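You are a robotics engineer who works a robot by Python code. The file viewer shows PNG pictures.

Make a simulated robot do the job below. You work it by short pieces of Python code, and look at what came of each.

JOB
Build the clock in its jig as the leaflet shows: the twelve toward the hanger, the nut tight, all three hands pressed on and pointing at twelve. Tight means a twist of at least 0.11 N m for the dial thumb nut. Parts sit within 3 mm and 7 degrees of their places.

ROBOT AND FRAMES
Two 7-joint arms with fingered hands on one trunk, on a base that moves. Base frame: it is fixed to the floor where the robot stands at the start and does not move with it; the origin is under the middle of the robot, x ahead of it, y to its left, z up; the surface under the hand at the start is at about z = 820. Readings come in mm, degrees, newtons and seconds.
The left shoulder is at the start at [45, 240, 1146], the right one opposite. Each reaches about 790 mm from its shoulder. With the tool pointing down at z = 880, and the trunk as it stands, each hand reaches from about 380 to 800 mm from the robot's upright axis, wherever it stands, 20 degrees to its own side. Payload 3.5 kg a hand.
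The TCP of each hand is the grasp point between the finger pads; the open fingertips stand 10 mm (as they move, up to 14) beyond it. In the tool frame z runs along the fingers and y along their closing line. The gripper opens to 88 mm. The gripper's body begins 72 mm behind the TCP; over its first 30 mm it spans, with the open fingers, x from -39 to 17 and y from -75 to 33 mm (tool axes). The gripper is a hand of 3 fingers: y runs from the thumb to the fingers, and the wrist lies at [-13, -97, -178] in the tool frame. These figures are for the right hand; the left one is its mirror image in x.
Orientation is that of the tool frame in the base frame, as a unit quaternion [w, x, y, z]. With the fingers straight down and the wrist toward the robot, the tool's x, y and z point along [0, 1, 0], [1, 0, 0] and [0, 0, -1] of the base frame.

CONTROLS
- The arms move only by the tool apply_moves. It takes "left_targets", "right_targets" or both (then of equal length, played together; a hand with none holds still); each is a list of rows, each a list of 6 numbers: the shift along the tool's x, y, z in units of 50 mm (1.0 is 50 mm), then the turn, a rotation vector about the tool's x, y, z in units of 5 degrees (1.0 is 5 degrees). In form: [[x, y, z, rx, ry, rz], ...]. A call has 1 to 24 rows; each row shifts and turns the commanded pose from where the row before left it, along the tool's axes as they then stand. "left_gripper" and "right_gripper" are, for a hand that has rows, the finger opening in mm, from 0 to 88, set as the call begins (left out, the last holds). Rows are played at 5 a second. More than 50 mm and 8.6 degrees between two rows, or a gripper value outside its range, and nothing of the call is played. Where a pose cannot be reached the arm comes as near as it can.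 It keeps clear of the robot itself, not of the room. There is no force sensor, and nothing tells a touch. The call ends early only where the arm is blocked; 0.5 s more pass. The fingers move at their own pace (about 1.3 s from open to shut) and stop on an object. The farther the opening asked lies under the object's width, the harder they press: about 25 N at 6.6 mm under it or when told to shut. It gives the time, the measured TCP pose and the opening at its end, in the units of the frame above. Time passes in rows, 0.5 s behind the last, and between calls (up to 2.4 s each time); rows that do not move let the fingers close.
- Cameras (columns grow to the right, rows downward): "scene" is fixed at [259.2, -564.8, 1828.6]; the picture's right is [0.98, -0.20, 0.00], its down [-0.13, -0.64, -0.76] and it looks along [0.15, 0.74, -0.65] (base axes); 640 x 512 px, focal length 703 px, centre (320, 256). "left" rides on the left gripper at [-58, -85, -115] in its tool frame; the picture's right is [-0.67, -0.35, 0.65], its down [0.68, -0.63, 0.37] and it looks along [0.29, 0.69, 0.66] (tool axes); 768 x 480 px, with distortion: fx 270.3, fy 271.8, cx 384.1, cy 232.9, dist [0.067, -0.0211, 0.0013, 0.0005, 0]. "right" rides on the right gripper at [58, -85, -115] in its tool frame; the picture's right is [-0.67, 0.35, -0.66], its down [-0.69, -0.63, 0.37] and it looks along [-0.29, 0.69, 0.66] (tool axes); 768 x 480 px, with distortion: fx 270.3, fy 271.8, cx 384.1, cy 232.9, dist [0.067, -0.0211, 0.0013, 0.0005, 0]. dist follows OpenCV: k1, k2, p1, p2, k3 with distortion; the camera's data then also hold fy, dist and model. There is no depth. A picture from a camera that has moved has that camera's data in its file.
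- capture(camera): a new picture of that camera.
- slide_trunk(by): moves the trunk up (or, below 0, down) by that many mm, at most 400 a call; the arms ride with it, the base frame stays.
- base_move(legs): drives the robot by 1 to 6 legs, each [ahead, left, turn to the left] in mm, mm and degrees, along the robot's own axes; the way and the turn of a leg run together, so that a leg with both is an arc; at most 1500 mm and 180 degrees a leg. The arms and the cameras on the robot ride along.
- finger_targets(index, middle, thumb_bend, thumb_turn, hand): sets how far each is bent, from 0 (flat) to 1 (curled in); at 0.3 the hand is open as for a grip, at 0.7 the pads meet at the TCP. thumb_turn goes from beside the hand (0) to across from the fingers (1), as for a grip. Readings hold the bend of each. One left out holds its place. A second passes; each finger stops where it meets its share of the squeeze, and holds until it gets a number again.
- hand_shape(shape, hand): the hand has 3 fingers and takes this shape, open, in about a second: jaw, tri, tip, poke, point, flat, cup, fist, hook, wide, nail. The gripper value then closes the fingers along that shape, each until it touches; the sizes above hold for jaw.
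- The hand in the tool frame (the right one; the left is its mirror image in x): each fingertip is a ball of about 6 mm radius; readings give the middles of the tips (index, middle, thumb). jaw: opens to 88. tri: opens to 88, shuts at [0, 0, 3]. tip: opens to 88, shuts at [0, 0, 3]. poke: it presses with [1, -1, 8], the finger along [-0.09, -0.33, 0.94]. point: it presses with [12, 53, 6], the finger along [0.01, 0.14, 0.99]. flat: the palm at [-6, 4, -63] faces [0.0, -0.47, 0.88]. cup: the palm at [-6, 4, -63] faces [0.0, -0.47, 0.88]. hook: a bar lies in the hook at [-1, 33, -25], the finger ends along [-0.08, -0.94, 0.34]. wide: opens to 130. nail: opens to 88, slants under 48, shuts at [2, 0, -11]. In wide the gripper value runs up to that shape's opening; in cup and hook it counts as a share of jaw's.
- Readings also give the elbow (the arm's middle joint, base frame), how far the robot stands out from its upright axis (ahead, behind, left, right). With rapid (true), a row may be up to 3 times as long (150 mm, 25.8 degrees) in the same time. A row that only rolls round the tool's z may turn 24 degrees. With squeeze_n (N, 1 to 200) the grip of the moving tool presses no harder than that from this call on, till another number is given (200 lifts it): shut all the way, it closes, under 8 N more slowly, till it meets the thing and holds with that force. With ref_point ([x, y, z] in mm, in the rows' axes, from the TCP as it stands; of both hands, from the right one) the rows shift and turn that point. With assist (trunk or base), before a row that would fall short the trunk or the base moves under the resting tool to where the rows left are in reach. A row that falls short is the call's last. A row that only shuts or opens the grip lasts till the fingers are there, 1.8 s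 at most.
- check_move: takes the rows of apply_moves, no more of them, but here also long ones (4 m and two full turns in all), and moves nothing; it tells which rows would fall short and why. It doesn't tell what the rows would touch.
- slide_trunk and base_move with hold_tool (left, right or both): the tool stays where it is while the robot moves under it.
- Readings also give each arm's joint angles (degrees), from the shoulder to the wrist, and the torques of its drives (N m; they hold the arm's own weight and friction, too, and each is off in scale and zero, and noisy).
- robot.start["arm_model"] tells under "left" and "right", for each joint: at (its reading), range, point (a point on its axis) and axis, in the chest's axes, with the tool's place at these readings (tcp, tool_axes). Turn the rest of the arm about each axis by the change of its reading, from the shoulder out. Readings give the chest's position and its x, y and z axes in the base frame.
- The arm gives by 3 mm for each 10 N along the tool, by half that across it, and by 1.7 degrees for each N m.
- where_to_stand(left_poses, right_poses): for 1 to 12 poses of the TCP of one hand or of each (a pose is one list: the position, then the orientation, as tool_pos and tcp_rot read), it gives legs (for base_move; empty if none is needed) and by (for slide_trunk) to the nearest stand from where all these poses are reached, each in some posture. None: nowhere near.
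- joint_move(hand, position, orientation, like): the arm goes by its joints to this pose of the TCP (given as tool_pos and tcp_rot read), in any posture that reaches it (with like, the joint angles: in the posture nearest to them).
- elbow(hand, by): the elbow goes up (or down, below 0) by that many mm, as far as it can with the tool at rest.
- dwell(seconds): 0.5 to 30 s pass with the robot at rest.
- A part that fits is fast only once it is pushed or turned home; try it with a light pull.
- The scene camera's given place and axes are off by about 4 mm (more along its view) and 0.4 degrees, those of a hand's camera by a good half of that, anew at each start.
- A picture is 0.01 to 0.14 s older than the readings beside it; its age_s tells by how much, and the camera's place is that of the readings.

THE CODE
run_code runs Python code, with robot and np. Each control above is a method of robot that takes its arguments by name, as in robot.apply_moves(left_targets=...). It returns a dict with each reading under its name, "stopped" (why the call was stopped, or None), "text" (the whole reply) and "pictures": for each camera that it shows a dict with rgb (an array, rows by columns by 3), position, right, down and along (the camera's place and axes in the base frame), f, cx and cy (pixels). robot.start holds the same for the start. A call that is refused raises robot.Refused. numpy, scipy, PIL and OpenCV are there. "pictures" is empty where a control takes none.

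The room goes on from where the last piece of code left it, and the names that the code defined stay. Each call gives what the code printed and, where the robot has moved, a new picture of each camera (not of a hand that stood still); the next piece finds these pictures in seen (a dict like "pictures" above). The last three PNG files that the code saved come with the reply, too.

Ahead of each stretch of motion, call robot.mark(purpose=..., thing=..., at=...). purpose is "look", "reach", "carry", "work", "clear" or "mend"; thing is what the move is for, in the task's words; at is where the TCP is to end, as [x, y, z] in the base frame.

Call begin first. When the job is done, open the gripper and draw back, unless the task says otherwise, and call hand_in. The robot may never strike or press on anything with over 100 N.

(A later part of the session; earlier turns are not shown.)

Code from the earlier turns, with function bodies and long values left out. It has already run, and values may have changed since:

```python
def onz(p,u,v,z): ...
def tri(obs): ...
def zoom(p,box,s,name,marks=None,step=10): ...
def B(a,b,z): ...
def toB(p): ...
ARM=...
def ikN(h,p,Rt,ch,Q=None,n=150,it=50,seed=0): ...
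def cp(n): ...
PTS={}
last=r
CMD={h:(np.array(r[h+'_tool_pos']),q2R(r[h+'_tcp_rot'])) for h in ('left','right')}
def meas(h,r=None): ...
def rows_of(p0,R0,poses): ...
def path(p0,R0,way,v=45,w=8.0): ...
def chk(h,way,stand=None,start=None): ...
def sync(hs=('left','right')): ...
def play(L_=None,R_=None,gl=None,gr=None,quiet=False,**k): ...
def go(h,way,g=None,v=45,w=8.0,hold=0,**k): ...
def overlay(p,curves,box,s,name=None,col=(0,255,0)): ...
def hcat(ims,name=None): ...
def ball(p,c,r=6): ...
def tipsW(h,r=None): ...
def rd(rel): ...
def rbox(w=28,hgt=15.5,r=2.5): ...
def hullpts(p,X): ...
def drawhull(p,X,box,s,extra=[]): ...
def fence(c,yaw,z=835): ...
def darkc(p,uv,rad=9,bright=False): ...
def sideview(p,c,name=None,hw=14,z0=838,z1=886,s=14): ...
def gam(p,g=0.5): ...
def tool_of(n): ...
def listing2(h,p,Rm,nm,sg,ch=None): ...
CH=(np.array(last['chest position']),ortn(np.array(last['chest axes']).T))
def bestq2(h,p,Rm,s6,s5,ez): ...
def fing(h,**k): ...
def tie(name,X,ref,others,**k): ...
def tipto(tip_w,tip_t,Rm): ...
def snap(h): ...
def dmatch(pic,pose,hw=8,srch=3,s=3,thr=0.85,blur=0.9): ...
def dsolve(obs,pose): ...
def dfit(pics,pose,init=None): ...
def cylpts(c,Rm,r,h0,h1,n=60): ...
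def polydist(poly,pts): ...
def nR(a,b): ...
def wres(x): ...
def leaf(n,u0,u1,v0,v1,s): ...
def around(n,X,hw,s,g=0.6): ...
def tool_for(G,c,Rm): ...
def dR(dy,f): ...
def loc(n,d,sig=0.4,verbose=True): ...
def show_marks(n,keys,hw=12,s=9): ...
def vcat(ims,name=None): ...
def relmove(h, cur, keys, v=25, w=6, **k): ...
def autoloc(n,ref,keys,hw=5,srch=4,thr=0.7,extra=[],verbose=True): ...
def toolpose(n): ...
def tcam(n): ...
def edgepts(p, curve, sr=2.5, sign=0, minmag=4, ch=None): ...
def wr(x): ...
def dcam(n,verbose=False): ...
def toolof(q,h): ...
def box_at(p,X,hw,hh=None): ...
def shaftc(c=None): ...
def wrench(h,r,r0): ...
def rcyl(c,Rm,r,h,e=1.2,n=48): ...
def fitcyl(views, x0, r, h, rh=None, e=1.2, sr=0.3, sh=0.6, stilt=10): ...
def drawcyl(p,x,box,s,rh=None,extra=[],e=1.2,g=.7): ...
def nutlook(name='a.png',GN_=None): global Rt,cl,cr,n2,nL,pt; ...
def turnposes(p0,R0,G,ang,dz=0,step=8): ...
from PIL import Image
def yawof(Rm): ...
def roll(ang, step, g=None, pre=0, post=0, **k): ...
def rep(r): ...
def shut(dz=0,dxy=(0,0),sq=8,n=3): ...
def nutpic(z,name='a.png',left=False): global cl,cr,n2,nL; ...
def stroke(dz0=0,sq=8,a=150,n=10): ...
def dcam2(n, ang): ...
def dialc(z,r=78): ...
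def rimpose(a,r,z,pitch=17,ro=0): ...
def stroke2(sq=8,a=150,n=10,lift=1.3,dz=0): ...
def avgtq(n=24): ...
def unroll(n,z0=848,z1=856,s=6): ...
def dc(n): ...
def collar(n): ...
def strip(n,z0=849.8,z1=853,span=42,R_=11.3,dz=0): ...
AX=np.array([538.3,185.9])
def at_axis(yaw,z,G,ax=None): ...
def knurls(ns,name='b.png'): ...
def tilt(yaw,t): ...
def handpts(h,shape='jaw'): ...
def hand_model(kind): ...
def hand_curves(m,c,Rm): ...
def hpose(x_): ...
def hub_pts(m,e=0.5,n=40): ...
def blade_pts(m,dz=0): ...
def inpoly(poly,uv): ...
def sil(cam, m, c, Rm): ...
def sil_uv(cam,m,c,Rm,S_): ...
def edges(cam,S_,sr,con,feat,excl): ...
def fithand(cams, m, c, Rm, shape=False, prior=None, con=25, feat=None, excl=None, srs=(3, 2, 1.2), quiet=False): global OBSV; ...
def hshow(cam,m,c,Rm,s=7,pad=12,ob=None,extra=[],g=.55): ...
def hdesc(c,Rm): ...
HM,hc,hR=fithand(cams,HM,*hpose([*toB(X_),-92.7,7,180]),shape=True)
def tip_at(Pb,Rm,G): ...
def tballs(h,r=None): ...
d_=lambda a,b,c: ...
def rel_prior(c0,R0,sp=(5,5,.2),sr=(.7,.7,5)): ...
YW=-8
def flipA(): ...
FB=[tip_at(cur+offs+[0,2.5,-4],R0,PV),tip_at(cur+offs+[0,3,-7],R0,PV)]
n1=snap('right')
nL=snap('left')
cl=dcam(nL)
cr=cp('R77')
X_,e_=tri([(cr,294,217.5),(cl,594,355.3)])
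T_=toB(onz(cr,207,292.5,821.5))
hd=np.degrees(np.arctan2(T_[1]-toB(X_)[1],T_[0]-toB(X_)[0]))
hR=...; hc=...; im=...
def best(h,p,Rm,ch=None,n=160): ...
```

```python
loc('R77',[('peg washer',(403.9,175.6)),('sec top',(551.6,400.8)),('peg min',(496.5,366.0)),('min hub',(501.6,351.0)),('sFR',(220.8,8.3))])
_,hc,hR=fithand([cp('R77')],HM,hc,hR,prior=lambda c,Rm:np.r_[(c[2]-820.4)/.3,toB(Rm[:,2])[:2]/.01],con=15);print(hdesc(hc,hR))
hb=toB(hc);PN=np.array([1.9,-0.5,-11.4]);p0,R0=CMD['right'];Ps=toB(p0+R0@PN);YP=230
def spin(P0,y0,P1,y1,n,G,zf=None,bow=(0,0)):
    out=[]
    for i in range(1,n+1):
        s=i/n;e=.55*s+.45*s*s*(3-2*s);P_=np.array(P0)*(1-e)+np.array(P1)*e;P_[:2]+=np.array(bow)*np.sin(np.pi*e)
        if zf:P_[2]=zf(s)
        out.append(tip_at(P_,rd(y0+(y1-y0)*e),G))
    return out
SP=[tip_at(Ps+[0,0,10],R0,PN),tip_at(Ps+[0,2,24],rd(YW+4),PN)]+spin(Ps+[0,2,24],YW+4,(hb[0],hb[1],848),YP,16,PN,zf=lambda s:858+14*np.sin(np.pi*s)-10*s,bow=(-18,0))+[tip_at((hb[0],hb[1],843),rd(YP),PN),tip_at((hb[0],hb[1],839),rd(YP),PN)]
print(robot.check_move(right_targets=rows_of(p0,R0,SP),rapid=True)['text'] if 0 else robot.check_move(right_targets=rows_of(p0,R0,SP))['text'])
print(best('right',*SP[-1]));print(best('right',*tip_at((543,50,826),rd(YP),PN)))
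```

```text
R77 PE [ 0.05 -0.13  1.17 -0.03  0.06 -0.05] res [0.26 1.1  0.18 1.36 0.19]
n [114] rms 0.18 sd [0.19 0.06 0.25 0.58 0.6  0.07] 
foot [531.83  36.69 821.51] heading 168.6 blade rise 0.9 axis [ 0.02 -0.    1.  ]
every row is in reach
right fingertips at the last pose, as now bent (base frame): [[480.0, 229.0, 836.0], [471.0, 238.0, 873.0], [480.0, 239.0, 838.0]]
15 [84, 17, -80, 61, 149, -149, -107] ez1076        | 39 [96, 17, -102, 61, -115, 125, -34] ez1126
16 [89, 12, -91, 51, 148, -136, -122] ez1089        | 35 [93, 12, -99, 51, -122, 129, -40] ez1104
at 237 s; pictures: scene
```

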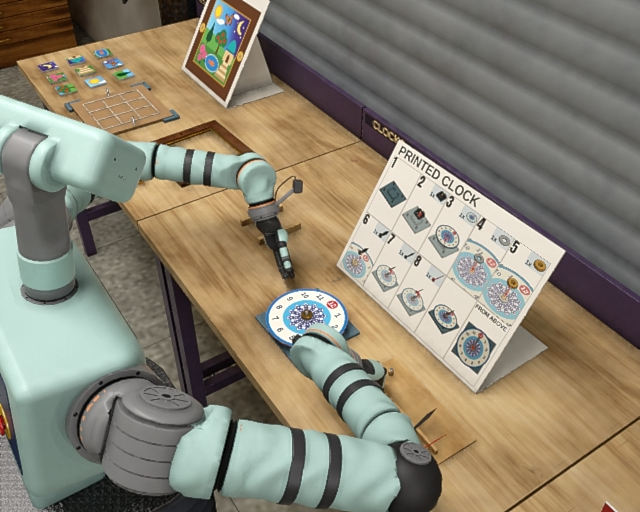

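```python
robot.mark(purpose='mend',thing='hour hand',at=[float(v) for v in SP[-1][0]])
r=play(R_=SP,gr=22,rapid=True)
n1=snap('right');print(n1,[toB(w) for w in tipsW('right')])
hcat([hshow(cp(n1),HM,hc,hR,7,pad=30),vcat([show_marks(n1,['peg washer','sec top','peg hr'],10,9),show_marks(n1,['rail c','tray c4','sNR'],10,9)])],'a.png')
```

```text
t 242.1 chest [25.3, 128.1, 1143.7]
right [477.  233.  825.1] B [529.68  35.5  825.1 ] err [ 0.42 -2.02 -2.5 ] rot err [ 0.    0.   -0.15] w 21.2 
   q [86.8, 19.0, -85.9, 62.9, 148.3, -140.5, -113.1] el [439.7, 55.2, 1093.1] tips [[2.1, 16.9, -10.1], [-6.7, -3.0, -40.2], [0.9, -18.2, -10.9]]
R78 [array([520.39,  21.23, 835.2 ]), array([526.49,  42.11, 865.3 ]), array([542.1 ,  48.83, 836.  ])]
at 242 s; pictures: scene, right, a.png
```

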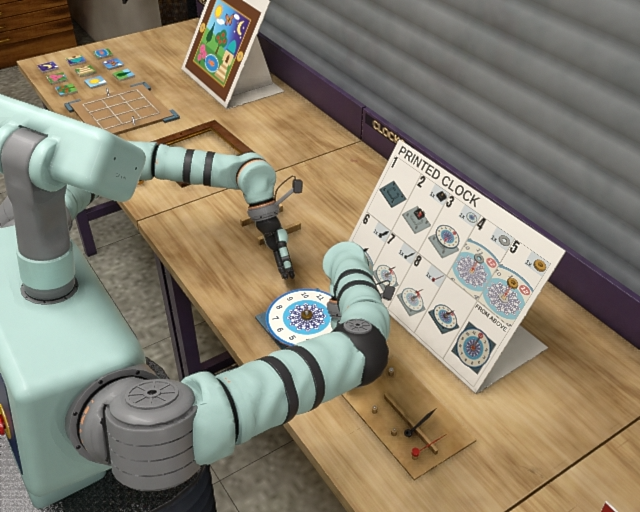

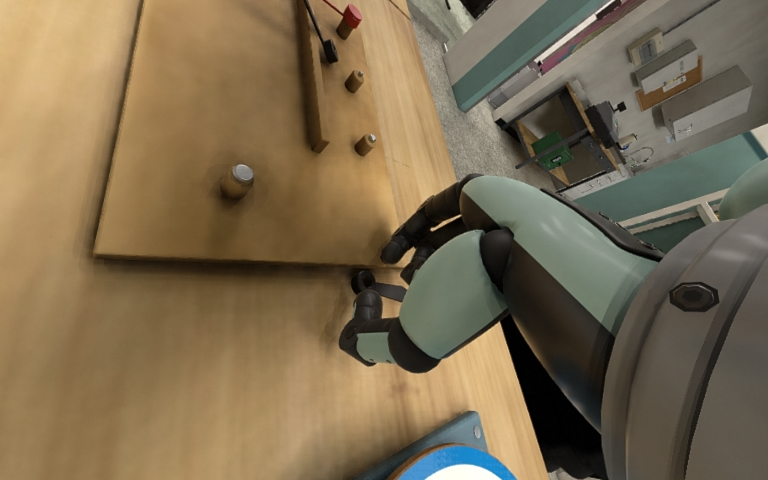

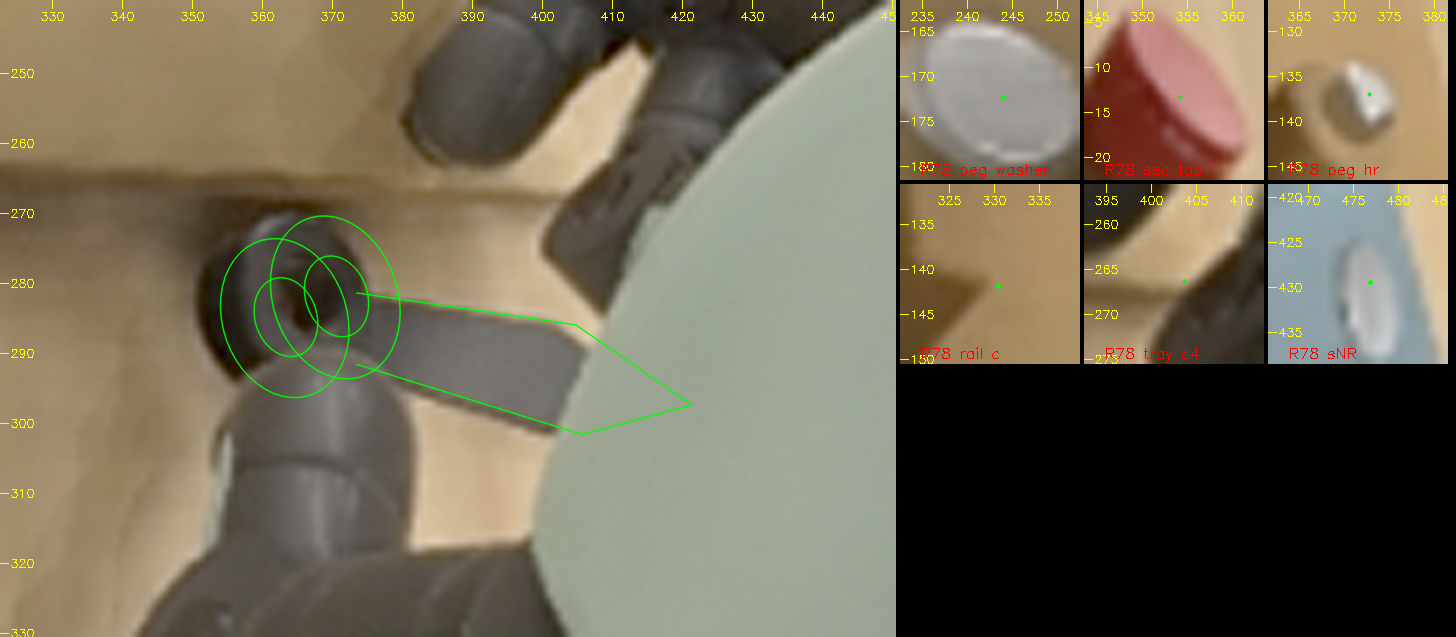

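```python
loc('R78',[('peg washer',(243.3,171.8)),('sec top',(355.3,11.2)),('peg hr',(372.6,136.7)),('sNR',(476.8,431.2))])
ex=[[(352,296),(366,288),(380,293),(385,330),(345,330)],[(398,310),(412,280),(440,280),(440,320)],[(340,260),(385,260),(385,272),(340,277)]]
_,hc,hR=fithand([cp('R77'),cp('R78')],HM,hc+d_(.7,0,-1),hR,prior=lambda c,Rm:np.r_[toB(Rm[:,2])[:2]/.015],con=15,excl=[[],ex]);print(hdesc(hc,hR))
pt,Rt=toolpose('R78');print('tool',toB(pt),'cmd',toB(CMD['right'][0]),'P',toB(pt+Rt@PN))
for uv in[(330,263.3),(395,267)]:print('edge',toB(onz(cp('R78'),*uv,826.1)))
edge=[np.array([B(e,25.7,z) for e in np.linspace(498,560,8)]) for z in(826.1,820.5)]
hcat([hshow(cp('R78'),HM,hc,hR,9,pad=28,ob=OBSV[1],extra=edge+[ball(cp('R78'),pt+Rt@np.array(t)) for t in last['right_fingertips'][::2]])],'a.png')
```

```text
R78 PE [-0.09 -0.39  0.97 -0.1  -0.01 -0.2 ] res [0.19 0.72 0.61 0.22]
n [114, 28] rms 0.28 sd [0.09 0.05 0.13 0.76 0.38 0.09] 
foot [532.49  36.56 820.53] heading 168.6 blade rise 0.4 axis [0.01 0.   1.  ]
tool [530.61  36.09 825.33] cmd [530.05  37.53 827.6 ] P [532.38  35.22 836.73]
edge [554.47  26.64 826.1 ]
edge [509.34  27.03 826.1 ]
at 242 s; pictures: a.png
```

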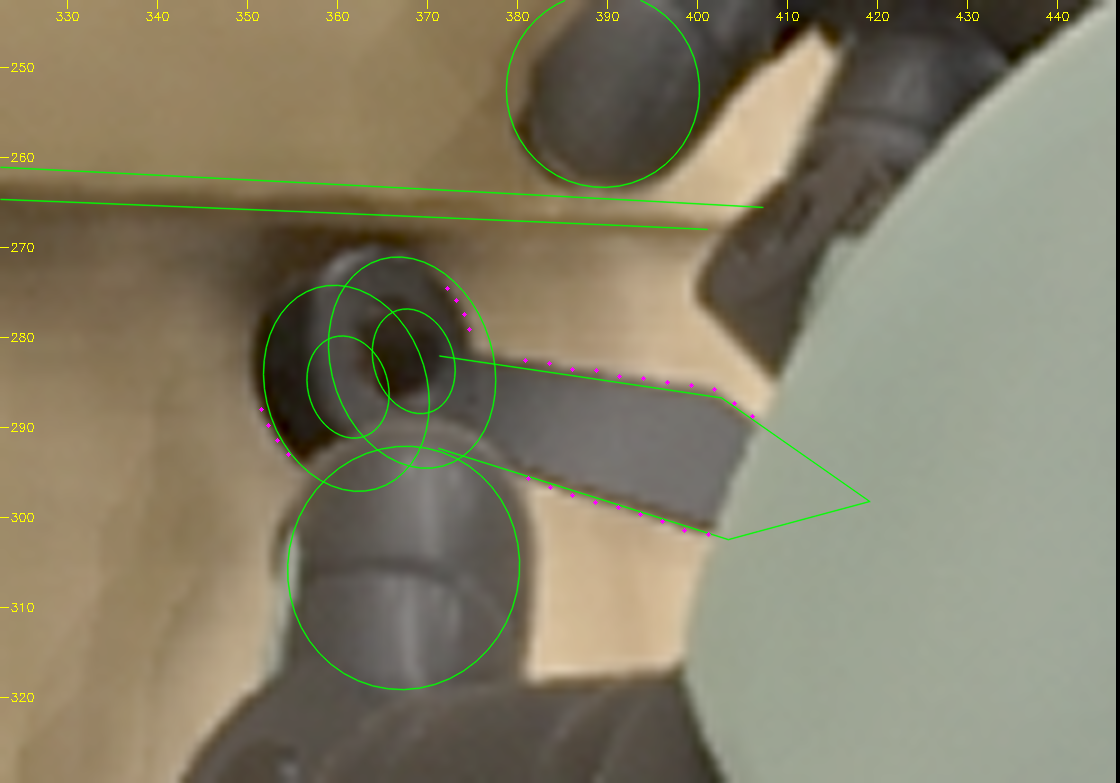

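```python
hub=toB(onz(cp('R78'),366.0,281.3,826.7));print(hub)
offs=toB(CMD['right'][0]-pt);print(offs)
Y1=199;tg=np.array([hub[0]+0.6,hub[1]+0.4,828.6])
way=[(*tip_at(tg+offs*[1,.7,1]+[0,0,7],rd(Y1),PN),5),(*tip_at(tg+offs*[1,.7,1],rd(Y1),PN),3)]
robot.mark(purpose='mend',thing='hour hand',at=[float(v) for v in way[-1][0]])
r0=last;r=go('right',way,g=15)
n1=snap('right');print(n1,[toB(w) for w in tipsW('right')])
hc=B(hub[0],hub[1],820.5)
hcat([hshow(cp(n1),HM,hc,hR,8,pad=30),vcat([show_marks(n1,['peg washer','sec top','peg hr'],10,9),show_marks(n1,['rail c','sNL','sNR'],10,9)])],'a.png')
```

```text
[533.86  35.8  826.7 ]
[-0.56  1.44  2.27]
t 243.8 chest [25.0, 128.1, 1143.7]
right [478.9 235.5 818.7] B [532.38  37.09 818.7 ] err [ 0.26 -1.78 -0.77] rot err [-0.1   0.05  0.13] w 15.6 
   q [85.8, 19.6, -85.6, 53.6, 155.5, -130.8, -100.3] el [437.7, 53.0, 1086.0] tips [[2.0, 13.5, -10.2], [-8.3, -2.8, -39.8], [1.9, -14.6, -10.9]]
R79 [array([520.3 ,  30.79, 828.93]), array([532.36,  45.91, 858.49]), array([546.81,  40.1 , 829.57])]
at 244 s; pictures: scene, right, a.png
```

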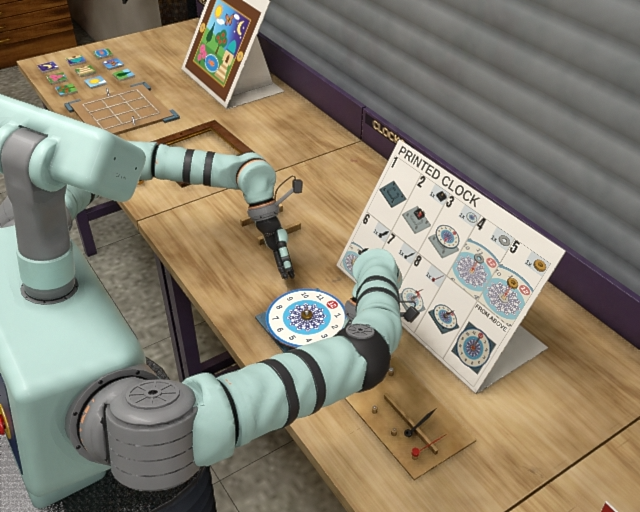

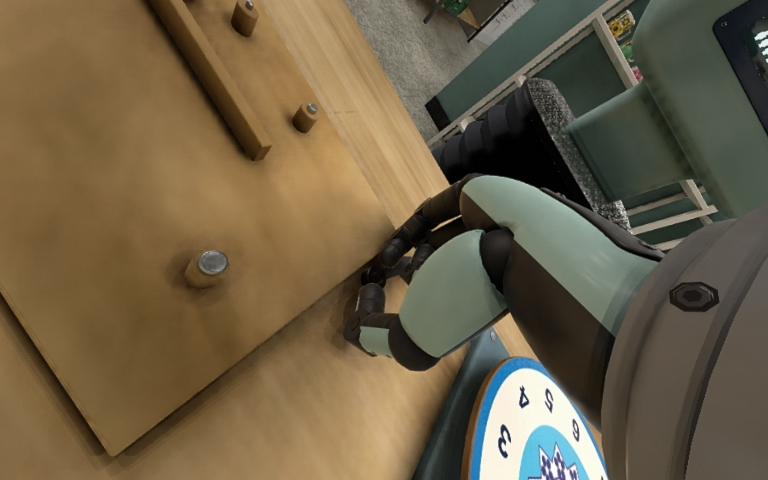

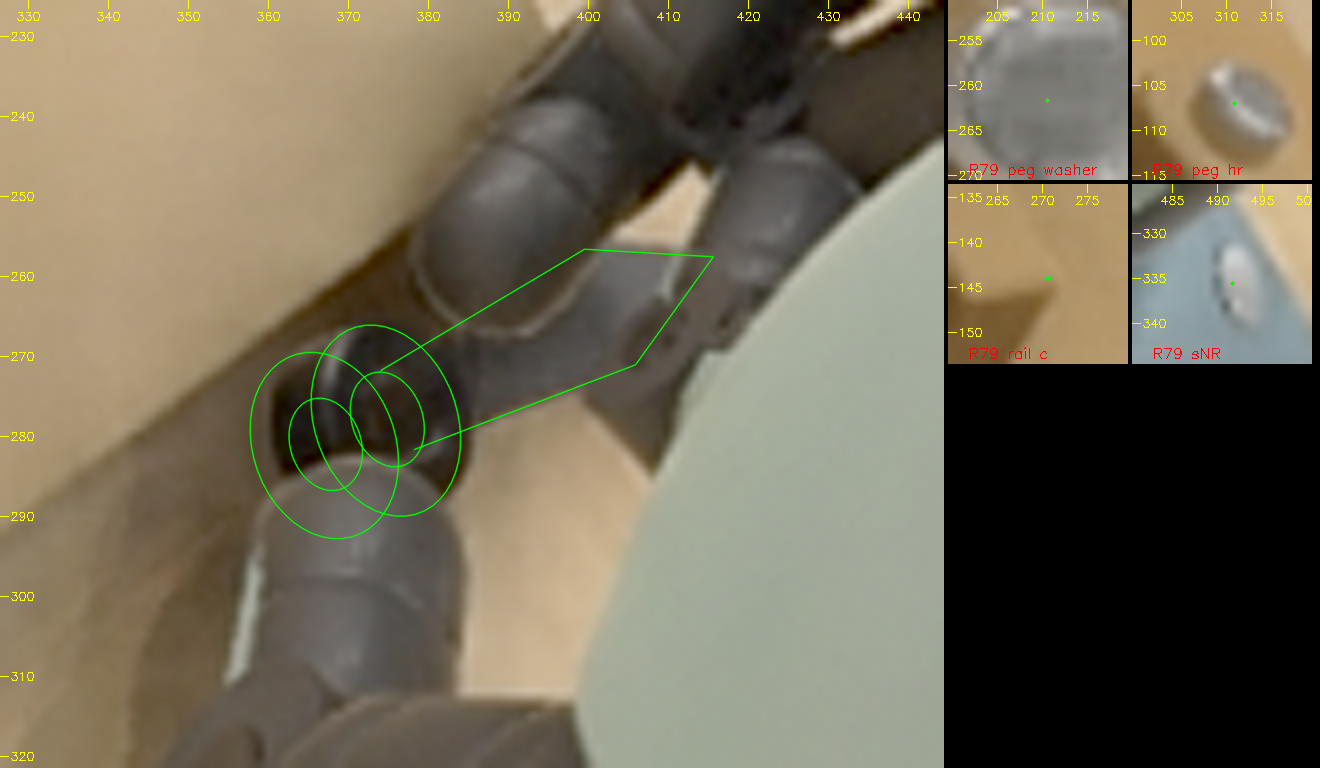

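```python
loc('R79',[('peg washer',(212.7,262.2)),('peg hr',(312.3,106.3)),('sNR',(492.7,335.6)),('rail c',(271.5,145.0))])
pt,Rt=toolpose('R79');h_=onz(cp('R79'),376.0,277.5,826.7);print('hub top',toB(h_),'in tool',Rt.T@(h_-pt),'P',toB(pt+Rt@PN))
```

```text
R79 PE [-0.55 -0.2   0.08 -0.05 -0.03  0.03] res [0.17 0.86 0.03 0.88]
hub top [533.54  35.59 826.7 ] in tool [ 1.61 -0.5  -7.78] P [533.64  35.33 830.32]
at 244 s; pictures: none, as the robot has not moved
```

```python
p0,R0=CMD['right'];p1=p0+[0,0,-1.2]
r=play(R_=[(p0,R0),(p0+[0,0,-.6],R0)]+[(p1,R0)]*4,gr=0,squeeze_n=3,quiet=True);print(r['t'],r['right_gripper_width'],r['right_fingertips'])
na=snap('right')
r=go('right',[(p1+d_(1,3,0),R0,3),(p1+d_(3,15,0),R0,4)])
nb=snap('right')
hcat([zoom(gam(cp(n),.45),(340,230,440,330),9,None) for n in(na,nb)],'a.png')
```

```text
245.5 8.7 [[3.3, 9.2, -11.2], [-6.8, -2.4, -44.4], [1.8, -12.3, -12.9]]
t 247.0 chest [26.0, 129.0, 1143.0]
right [475.4 250.  817.1] B [534.62  51.84 817.1 ] err [-0.35 -2.31 -1.17] rot err [-0.1   0.05  0.23] w 8.0 
   q [86.3, 16.0, -85.5, 48.9, 156.0, -131.9, -100.7] el [428.0, 69.4, 1085.1] tips [[3.3, 9.2, -11.2], [-6.8, -2.4, -44.4], [1.8, -12.3, -12.9]]
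at 247 s; pictures: scene, right, a.png
```

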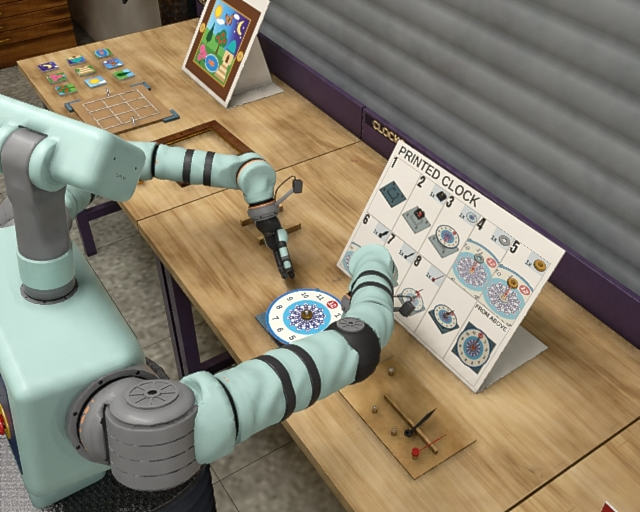

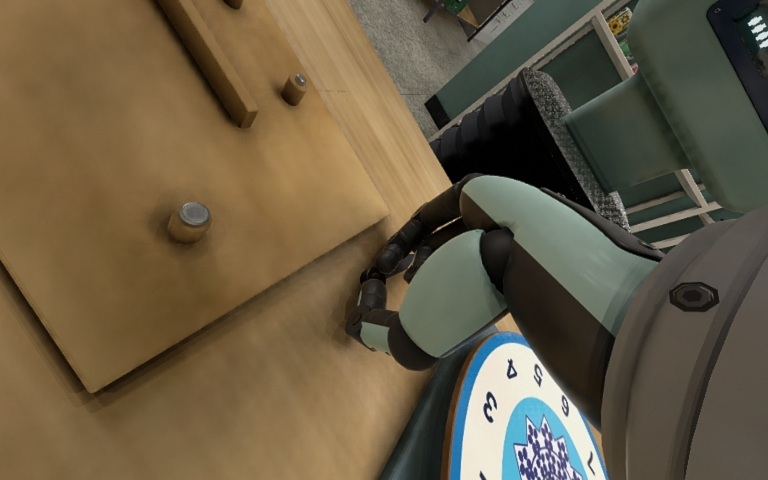

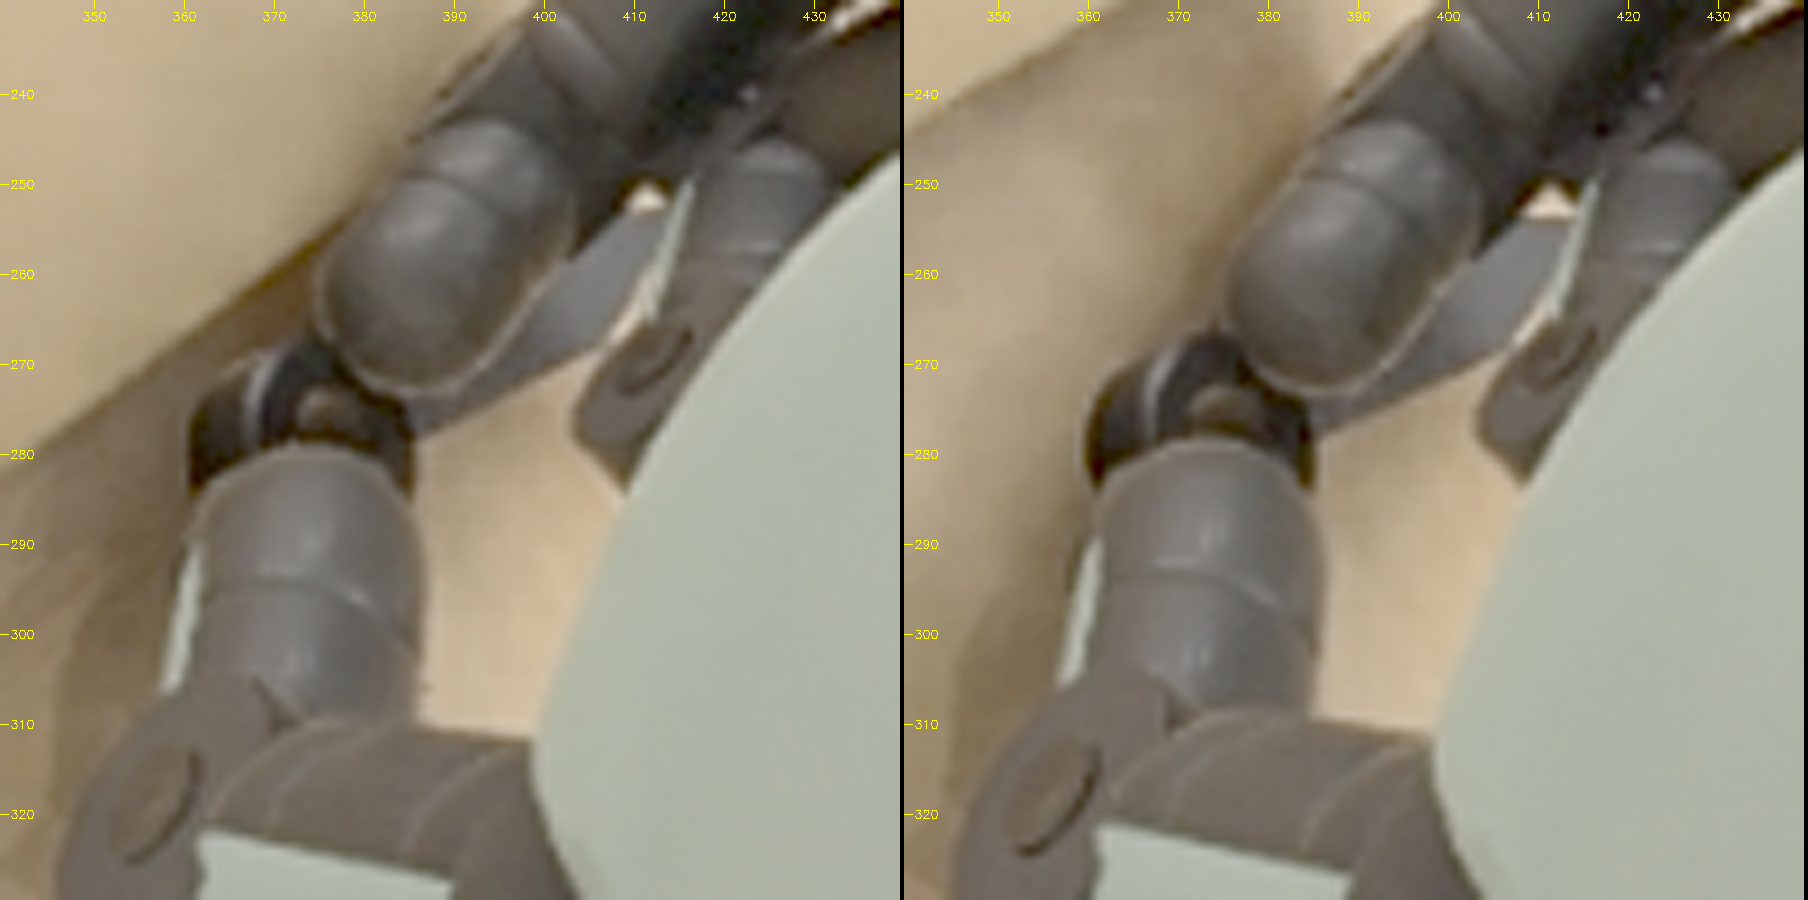

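```python
import inspect
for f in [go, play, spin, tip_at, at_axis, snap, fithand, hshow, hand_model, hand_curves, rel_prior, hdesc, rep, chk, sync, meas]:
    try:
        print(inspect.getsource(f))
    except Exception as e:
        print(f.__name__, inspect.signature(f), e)
print(HM, hc, hR)
rep('right')
```

```text
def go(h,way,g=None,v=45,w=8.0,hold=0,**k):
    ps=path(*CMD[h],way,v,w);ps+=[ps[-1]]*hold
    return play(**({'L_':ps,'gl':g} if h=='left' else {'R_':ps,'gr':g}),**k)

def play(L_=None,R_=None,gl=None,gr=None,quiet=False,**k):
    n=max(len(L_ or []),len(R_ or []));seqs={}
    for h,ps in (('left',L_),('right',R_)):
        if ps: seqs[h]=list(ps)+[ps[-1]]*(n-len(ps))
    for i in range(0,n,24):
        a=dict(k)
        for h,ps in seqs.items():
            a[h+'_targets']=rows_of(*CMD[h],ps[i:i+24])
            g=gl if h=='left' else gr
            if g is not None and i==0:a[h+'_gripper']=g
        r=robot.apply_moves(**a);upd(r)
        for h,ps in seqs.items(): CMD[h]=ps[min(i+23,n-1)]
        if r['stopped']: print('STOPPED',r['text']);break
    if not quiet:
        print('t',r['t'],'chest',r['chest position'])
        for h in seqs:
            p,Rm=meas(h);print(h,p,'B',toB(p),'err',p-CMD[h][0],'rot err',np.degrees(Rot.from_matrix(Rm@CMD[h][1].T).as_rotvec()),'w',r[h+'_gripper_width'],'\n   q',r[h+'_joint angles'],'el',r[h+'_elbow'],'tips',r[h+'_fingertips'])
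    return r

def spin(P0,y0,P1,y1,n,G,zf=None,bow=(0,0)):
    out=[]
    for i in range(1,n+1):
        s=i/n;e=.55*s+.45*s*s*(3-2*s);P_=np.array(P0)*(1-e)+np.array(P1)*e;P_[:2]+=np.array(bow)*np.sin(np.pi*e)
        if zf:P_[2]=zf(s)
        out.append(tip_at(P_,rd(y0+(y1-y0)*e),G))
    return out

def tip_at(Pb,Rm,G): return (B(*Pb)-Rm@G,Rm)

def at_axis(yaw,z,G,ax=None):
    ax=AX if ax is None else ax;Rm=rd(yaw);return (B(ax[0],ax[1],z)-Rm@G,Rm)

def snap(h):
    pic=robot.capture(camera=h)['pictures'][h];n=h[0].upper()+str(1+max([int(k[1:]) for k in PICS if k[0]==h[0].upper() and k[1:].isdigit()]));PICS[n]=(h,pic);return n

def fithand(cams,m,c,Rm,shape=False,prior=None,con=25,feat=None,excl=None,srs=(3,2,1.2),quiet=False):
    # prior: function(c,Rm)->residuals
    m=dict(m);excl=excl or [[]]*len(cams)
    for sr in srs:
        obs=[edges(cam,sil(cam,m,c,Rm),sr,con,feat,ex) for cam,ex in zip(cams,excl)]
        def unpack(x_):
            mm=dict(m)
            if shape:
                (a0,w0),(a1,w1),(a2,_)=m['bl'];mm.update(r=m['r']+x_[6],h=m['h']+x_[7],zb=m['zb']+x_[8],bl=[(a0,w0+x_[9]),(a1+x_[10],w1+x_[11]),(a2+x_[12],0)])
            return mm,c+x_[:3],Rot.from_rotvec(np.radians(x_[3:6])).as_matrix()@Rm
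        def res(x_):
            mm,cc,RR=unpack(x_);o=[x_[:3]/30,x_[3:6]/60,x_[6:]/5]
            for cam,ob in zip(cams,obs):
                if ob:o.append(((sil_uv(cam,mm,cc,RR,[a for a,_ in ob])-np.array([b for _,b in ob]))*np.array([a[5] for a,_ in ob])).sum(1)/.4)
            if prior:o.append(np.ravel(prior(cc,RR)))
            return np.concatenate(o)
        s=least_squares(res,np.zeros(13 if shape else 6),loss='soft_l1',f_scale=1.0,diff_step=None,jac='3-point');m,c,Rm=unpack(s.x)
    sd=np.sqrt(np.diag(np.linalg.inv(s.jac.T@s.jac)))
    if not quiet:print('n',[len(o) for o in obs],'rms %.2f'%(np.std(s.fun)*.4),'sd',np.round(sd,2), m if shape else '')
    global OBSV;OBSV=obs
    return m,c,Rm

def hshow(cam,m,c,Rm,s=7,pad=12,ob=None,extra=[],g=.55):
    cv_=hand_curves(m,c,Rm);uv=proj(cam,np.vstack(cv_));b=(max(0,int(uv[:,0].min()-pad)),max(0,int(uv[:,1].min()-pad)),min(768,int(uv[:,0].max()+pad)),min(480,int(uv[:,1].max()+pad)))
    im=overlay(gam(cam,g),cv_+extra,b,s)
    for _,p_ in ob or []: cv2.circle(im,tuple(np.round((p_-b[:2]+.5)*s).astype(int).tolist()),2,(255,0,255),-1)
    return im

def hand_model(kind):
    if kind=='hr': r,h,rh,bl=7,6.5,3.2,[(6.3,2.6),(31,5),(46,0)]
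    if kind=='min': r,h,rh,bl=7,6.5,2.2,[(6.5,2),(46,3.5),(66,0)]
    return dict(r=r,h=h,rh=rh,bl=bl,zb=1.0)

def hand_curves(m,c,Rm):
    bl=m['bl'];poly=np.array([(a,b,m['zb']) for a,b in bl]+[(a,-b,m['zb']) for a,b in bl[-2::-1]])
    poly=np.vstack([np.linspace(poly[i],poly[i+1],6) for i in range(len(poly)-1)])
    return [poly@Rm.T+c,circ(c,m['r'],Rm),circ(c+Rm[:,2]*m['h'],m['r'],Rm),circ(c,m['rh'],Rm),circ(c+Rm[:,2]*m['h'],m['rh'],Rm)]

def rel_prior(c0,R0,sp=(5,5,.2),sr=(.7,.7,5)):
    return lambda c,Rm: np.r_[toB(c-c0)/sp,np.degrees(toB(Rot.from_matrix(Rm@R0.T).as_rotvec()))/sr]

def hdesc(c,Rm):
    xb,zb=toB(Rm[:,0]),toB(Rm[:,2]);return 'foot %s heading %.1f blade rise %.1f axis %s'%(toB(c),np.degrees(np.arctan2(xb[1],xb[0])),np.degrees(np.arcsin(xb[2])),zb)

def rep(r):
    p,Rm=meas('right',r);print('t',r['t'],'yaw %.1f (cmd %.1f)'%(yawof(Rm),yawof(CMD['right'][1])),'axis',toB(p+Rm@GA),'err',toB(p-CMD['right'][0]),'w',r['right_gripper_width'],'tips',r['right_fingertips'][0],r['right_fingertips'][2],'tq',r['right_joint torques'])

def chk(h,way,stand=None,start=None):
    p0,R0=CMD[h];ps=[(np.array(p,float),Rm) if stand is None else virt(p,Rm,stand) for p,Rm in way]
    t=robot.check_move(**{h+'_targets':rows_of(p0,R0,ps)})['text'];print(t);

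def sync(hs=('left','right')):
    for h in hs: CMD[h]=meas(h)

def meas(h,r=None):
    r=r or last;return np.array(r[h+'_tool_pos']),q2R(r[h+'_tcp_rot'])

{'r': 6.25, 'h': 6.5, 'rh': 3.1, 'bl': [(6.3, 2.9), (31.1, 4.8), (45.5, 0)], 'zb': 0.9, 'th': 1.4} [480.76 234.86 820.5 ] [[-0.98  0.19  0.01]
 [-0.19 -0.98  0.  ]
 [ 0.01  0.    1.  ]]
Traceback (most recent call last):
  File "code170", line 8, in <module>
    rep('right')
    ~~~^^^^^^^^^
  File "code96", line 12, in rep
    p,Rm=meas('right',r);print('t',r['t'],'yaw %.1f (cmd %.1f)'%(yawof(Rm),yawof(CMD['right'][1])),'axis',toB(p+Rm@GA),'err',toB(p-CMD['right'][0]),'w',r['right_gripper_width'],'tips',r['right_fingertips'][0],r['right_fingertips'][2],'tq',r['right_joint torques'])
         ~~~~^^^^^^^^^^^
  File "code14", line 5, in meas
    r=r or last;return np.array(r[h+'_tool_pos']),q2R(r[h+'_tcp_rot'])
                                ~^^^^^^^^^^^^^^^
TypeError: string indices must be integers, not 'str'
at 247 s; pictures: none, as the robot has not moved
```

```python
rep(last)
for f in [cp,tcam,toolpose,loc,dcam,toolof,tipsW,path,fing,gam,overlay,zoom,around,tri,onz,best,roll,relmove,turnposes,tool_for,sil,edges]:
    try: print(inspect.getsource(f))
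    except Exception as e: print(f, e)
print(PTS)
import PIL.Image as I_
I_.fromarray(gam(cp('R81'),.6)).resize((1536,960)).save('a.png')
```

```text
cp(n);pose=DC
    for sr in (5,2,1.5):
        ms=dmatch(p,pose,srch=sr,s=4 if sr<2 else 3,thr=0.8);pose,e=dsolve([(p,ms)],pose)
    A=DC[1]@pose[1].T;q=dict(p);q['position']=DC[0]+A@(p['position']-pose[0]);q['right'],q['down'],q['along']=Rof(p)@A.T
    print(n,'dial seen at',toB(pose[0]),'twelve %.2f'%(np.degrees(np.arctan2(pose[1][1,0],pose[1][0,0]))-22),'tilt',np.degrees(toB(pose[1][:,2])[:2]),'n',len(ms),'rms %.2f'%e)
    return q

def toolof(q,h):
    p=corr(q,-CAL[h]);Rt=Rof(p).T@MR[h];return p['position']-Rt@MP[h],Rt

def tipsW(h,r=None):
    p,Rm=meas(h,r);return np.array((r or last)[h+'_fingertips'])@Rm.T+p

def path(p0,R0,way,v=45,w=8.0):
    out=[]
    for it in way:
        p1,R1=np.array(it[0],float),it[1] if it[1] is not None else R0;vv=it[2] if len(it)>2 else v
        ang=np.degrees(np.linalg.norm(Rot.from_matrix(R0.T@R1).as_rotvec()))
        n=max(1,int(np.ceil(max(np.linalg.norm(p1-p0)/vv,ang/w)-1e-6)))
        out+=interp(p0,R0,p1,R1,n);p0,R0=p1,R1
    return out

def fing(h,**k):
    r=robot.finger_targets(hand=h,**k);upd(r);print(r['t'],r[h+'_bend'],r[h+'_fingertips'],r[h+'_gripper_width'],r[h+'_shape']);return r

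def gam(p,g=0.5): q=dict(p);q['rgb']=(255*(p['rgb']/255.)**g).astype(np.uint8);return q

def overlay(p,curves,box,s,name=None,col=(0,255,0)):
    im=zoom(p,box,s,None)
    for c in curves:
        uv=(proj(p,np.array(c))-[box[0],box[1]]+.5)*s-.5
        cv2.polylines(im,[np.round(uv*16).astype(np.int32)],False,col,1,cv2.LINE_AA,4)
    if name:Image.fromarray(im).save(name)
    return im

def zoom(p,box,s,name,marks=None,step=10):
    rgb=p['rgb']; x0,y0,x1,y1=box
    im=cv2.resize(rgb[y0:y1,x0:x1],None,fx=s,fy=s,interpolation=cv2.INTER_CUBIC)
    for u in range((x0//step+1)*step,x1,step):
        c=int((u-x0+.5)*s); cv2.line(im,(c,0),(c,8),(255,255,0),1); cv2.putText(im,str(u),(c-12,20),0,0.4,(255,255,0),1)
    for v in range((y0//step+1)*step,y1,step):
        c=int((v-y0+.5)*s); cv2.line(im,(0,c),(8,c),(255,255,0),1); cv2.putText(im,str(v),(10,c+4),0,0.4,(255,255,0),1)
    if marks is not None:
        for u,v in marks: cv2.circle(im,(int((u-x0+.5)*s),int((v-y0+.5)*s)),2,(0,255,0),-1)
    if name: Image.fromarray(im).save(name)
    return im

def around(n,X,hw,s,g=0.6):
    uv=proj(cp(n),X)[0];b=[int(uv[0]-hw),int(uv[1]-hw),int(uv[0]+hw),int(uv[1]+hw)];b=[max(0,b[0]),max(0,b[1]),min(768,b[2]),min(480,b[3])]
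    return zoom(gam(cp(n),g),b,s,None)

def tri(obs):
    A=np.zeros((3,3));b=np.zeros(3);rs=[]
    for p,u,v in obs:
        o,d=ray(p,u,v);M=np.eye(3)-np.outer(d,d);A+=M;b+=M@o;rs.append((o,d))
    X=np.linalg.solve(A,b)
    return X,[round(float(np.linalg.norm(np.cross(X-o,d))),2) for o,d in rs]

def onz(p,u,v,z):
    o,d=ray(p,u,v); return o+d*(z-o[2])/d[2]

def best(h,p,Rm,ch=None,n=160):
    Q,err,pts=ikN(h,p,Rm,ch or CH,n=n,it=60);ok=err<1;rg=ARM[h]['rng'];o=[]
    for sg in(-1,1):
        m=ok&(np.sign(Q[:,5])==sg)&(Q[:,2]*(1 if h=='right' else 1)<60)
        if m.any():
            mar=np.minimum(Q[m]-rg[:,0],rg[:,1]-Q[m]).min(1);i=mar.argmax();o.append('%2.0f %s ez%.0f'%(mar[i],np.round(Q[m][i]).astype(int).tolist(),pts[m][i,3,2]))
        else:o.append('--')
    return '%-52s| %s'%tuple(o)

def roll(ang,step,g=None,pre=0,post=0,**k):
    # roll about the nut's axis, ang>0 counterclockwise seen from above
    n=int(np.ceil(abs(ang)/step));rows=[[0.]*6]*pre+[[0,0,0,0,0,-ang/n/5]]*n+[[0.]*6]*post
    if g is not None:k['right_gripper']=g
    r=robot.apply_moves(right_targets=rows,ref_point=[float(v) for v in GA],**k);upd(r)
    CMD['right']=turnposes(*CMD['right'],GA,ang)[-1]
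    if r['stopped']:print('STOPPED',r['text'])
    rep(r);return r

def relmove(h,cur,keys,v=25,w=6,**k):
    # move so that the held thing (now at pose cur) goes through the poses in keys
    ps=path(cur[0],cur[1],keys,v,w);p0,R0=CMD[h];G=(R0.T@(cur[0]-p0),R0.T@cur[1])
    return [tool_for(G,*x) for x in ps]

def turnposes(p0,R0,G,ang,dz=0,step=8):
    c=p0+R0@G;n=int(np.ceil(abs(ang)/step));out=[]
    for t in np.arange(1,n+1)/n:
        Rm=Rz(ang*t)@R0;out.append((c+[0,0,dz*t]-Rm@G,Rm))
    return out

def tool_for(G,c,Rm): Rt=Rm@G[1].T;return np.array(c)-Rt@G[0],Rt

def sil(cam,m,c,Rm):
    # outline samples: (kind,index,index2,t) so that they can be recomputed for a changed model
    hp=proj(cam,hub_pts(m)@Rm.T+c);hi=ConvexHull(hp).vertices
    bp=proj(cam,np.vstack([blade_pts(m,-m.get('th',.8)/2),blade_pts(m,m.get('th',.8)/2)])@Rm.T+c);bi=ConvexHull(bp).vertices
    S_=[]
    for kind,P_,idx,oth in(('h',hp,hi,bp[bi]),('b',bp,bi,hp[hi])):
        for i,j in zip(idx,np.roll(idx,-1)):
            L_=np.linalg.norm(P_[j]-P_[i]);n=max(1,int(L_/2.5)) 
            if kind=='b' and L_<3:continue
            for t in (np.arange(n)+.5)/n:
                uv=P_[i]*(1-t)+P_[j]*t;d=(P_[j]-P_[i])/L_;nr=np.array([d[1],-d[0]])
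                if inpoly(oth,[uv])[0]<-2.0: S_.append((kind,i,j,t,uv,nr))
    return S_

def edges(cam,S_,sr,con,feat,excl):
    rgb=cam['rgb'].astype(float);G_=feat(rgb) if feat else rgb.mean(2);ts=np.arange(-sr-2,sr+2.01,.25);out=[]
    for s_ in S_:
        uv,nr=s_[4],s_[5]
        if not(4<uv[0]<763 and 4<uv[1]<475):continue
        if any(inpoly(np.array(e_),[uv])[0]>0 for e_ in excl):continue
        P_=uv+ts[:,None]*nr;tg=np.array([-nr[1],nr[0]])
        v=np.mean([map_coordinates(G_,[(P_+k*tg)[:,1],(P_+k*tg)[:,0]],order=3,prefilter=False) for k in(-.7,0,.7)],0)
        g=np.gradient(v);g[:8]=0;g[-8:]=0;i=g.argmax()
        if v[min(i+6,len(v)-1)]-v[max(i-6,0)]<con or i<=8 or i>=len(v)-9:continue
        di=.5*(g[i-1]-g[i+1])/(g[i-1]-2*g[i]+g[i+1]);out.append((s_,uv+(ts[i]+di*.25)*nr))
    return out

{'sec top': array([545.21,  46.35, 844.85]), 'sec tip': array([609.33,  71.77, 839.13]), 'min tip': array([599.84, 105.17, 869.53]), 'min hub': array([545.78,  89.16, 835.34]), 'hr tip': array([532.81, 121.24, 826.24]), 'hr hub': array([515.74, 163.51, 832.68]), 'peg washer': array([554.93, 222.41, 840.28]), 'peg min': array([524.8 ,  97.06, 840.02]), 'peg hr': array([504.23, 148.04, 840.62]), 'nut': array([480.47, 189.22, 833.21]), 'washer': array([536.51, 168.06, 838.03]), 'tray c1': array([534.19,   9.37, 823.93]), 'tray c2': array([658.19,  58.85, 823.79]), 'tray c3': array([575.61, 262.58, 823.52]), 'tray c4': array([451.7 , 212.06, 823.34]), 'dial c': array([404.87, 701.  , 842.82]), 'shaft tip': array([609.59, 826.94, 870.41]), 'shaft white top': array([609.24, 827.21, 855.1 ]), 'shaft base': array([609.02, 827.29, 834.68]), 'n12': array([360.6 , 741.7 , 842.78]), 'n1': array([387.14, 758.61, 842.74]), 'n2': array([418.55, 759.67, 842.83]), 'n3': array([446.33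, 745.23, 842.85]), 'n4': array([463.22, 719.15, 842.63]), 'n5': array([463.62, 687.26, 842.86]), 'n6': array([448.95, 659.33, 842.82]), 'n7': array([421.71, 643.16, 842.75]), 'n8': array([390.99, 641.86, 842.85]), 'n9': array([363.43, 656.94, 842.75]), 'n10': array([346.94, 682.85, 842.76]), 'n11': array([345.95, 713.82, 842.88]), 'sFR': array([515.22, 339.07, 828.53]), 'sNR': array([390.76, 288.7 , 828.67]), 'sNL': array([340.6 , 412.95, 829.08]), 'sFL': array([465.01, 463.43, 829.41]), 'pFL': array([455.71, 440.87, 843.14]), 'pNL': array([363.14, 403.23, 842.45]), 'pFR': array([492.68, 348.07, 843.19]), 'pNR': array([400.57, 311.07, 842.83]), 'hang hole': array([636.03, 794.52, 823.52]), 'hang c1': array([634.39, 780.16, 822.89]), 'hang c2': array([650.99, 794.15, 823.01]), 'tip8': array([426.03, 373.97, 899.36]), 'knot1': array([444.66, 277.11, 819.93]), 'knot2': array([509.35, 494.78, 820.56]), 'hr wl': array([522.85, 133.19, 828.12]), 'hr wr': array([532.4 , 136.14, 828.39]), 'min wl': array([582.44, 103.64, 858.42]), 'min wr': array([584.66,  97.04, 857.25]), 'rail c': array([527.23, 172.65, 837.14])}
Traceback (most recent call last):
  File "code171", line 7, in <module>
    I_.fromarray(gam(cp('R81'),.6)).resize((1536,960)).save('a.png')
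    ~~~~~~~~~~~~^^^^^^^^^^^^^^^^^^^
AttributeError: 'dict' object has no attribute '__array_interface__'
at 247 s; pictures: none, as the robot has not moved
```

```python
rep(last)
I_.fromarray(gam(cp('R81'),.6)['rgb']).resize((1536,960),I_.BICUBIC).save('a.png')
n=snap('left');print(n);I_.fromarray(gam(cp(n),.6)['rgb']).resize((1536,960),I_.BICUBIC).save('b.png')
sc=robot.capture(camera='scene')['pictures']['scene'];I_.fromarray(sc['rgb']).resize((1280,1024),I_.BICUBIC).save('c.png')
```

```text
t 247.0 yaw -160.8 (cmd -161.0) axis [534.38  50.7  817.1 ] err [-1.2  -2.   -1.17] w 8.0 tips [3.3, 9.2, -11.2] [1.8, -12.3, -12.9] tq [14.49, 2.93, 5.82, -0.39, 0.1, -0.02, 0.05]
L47
at 247 s; pictures: a.png, b.png, c.png
```

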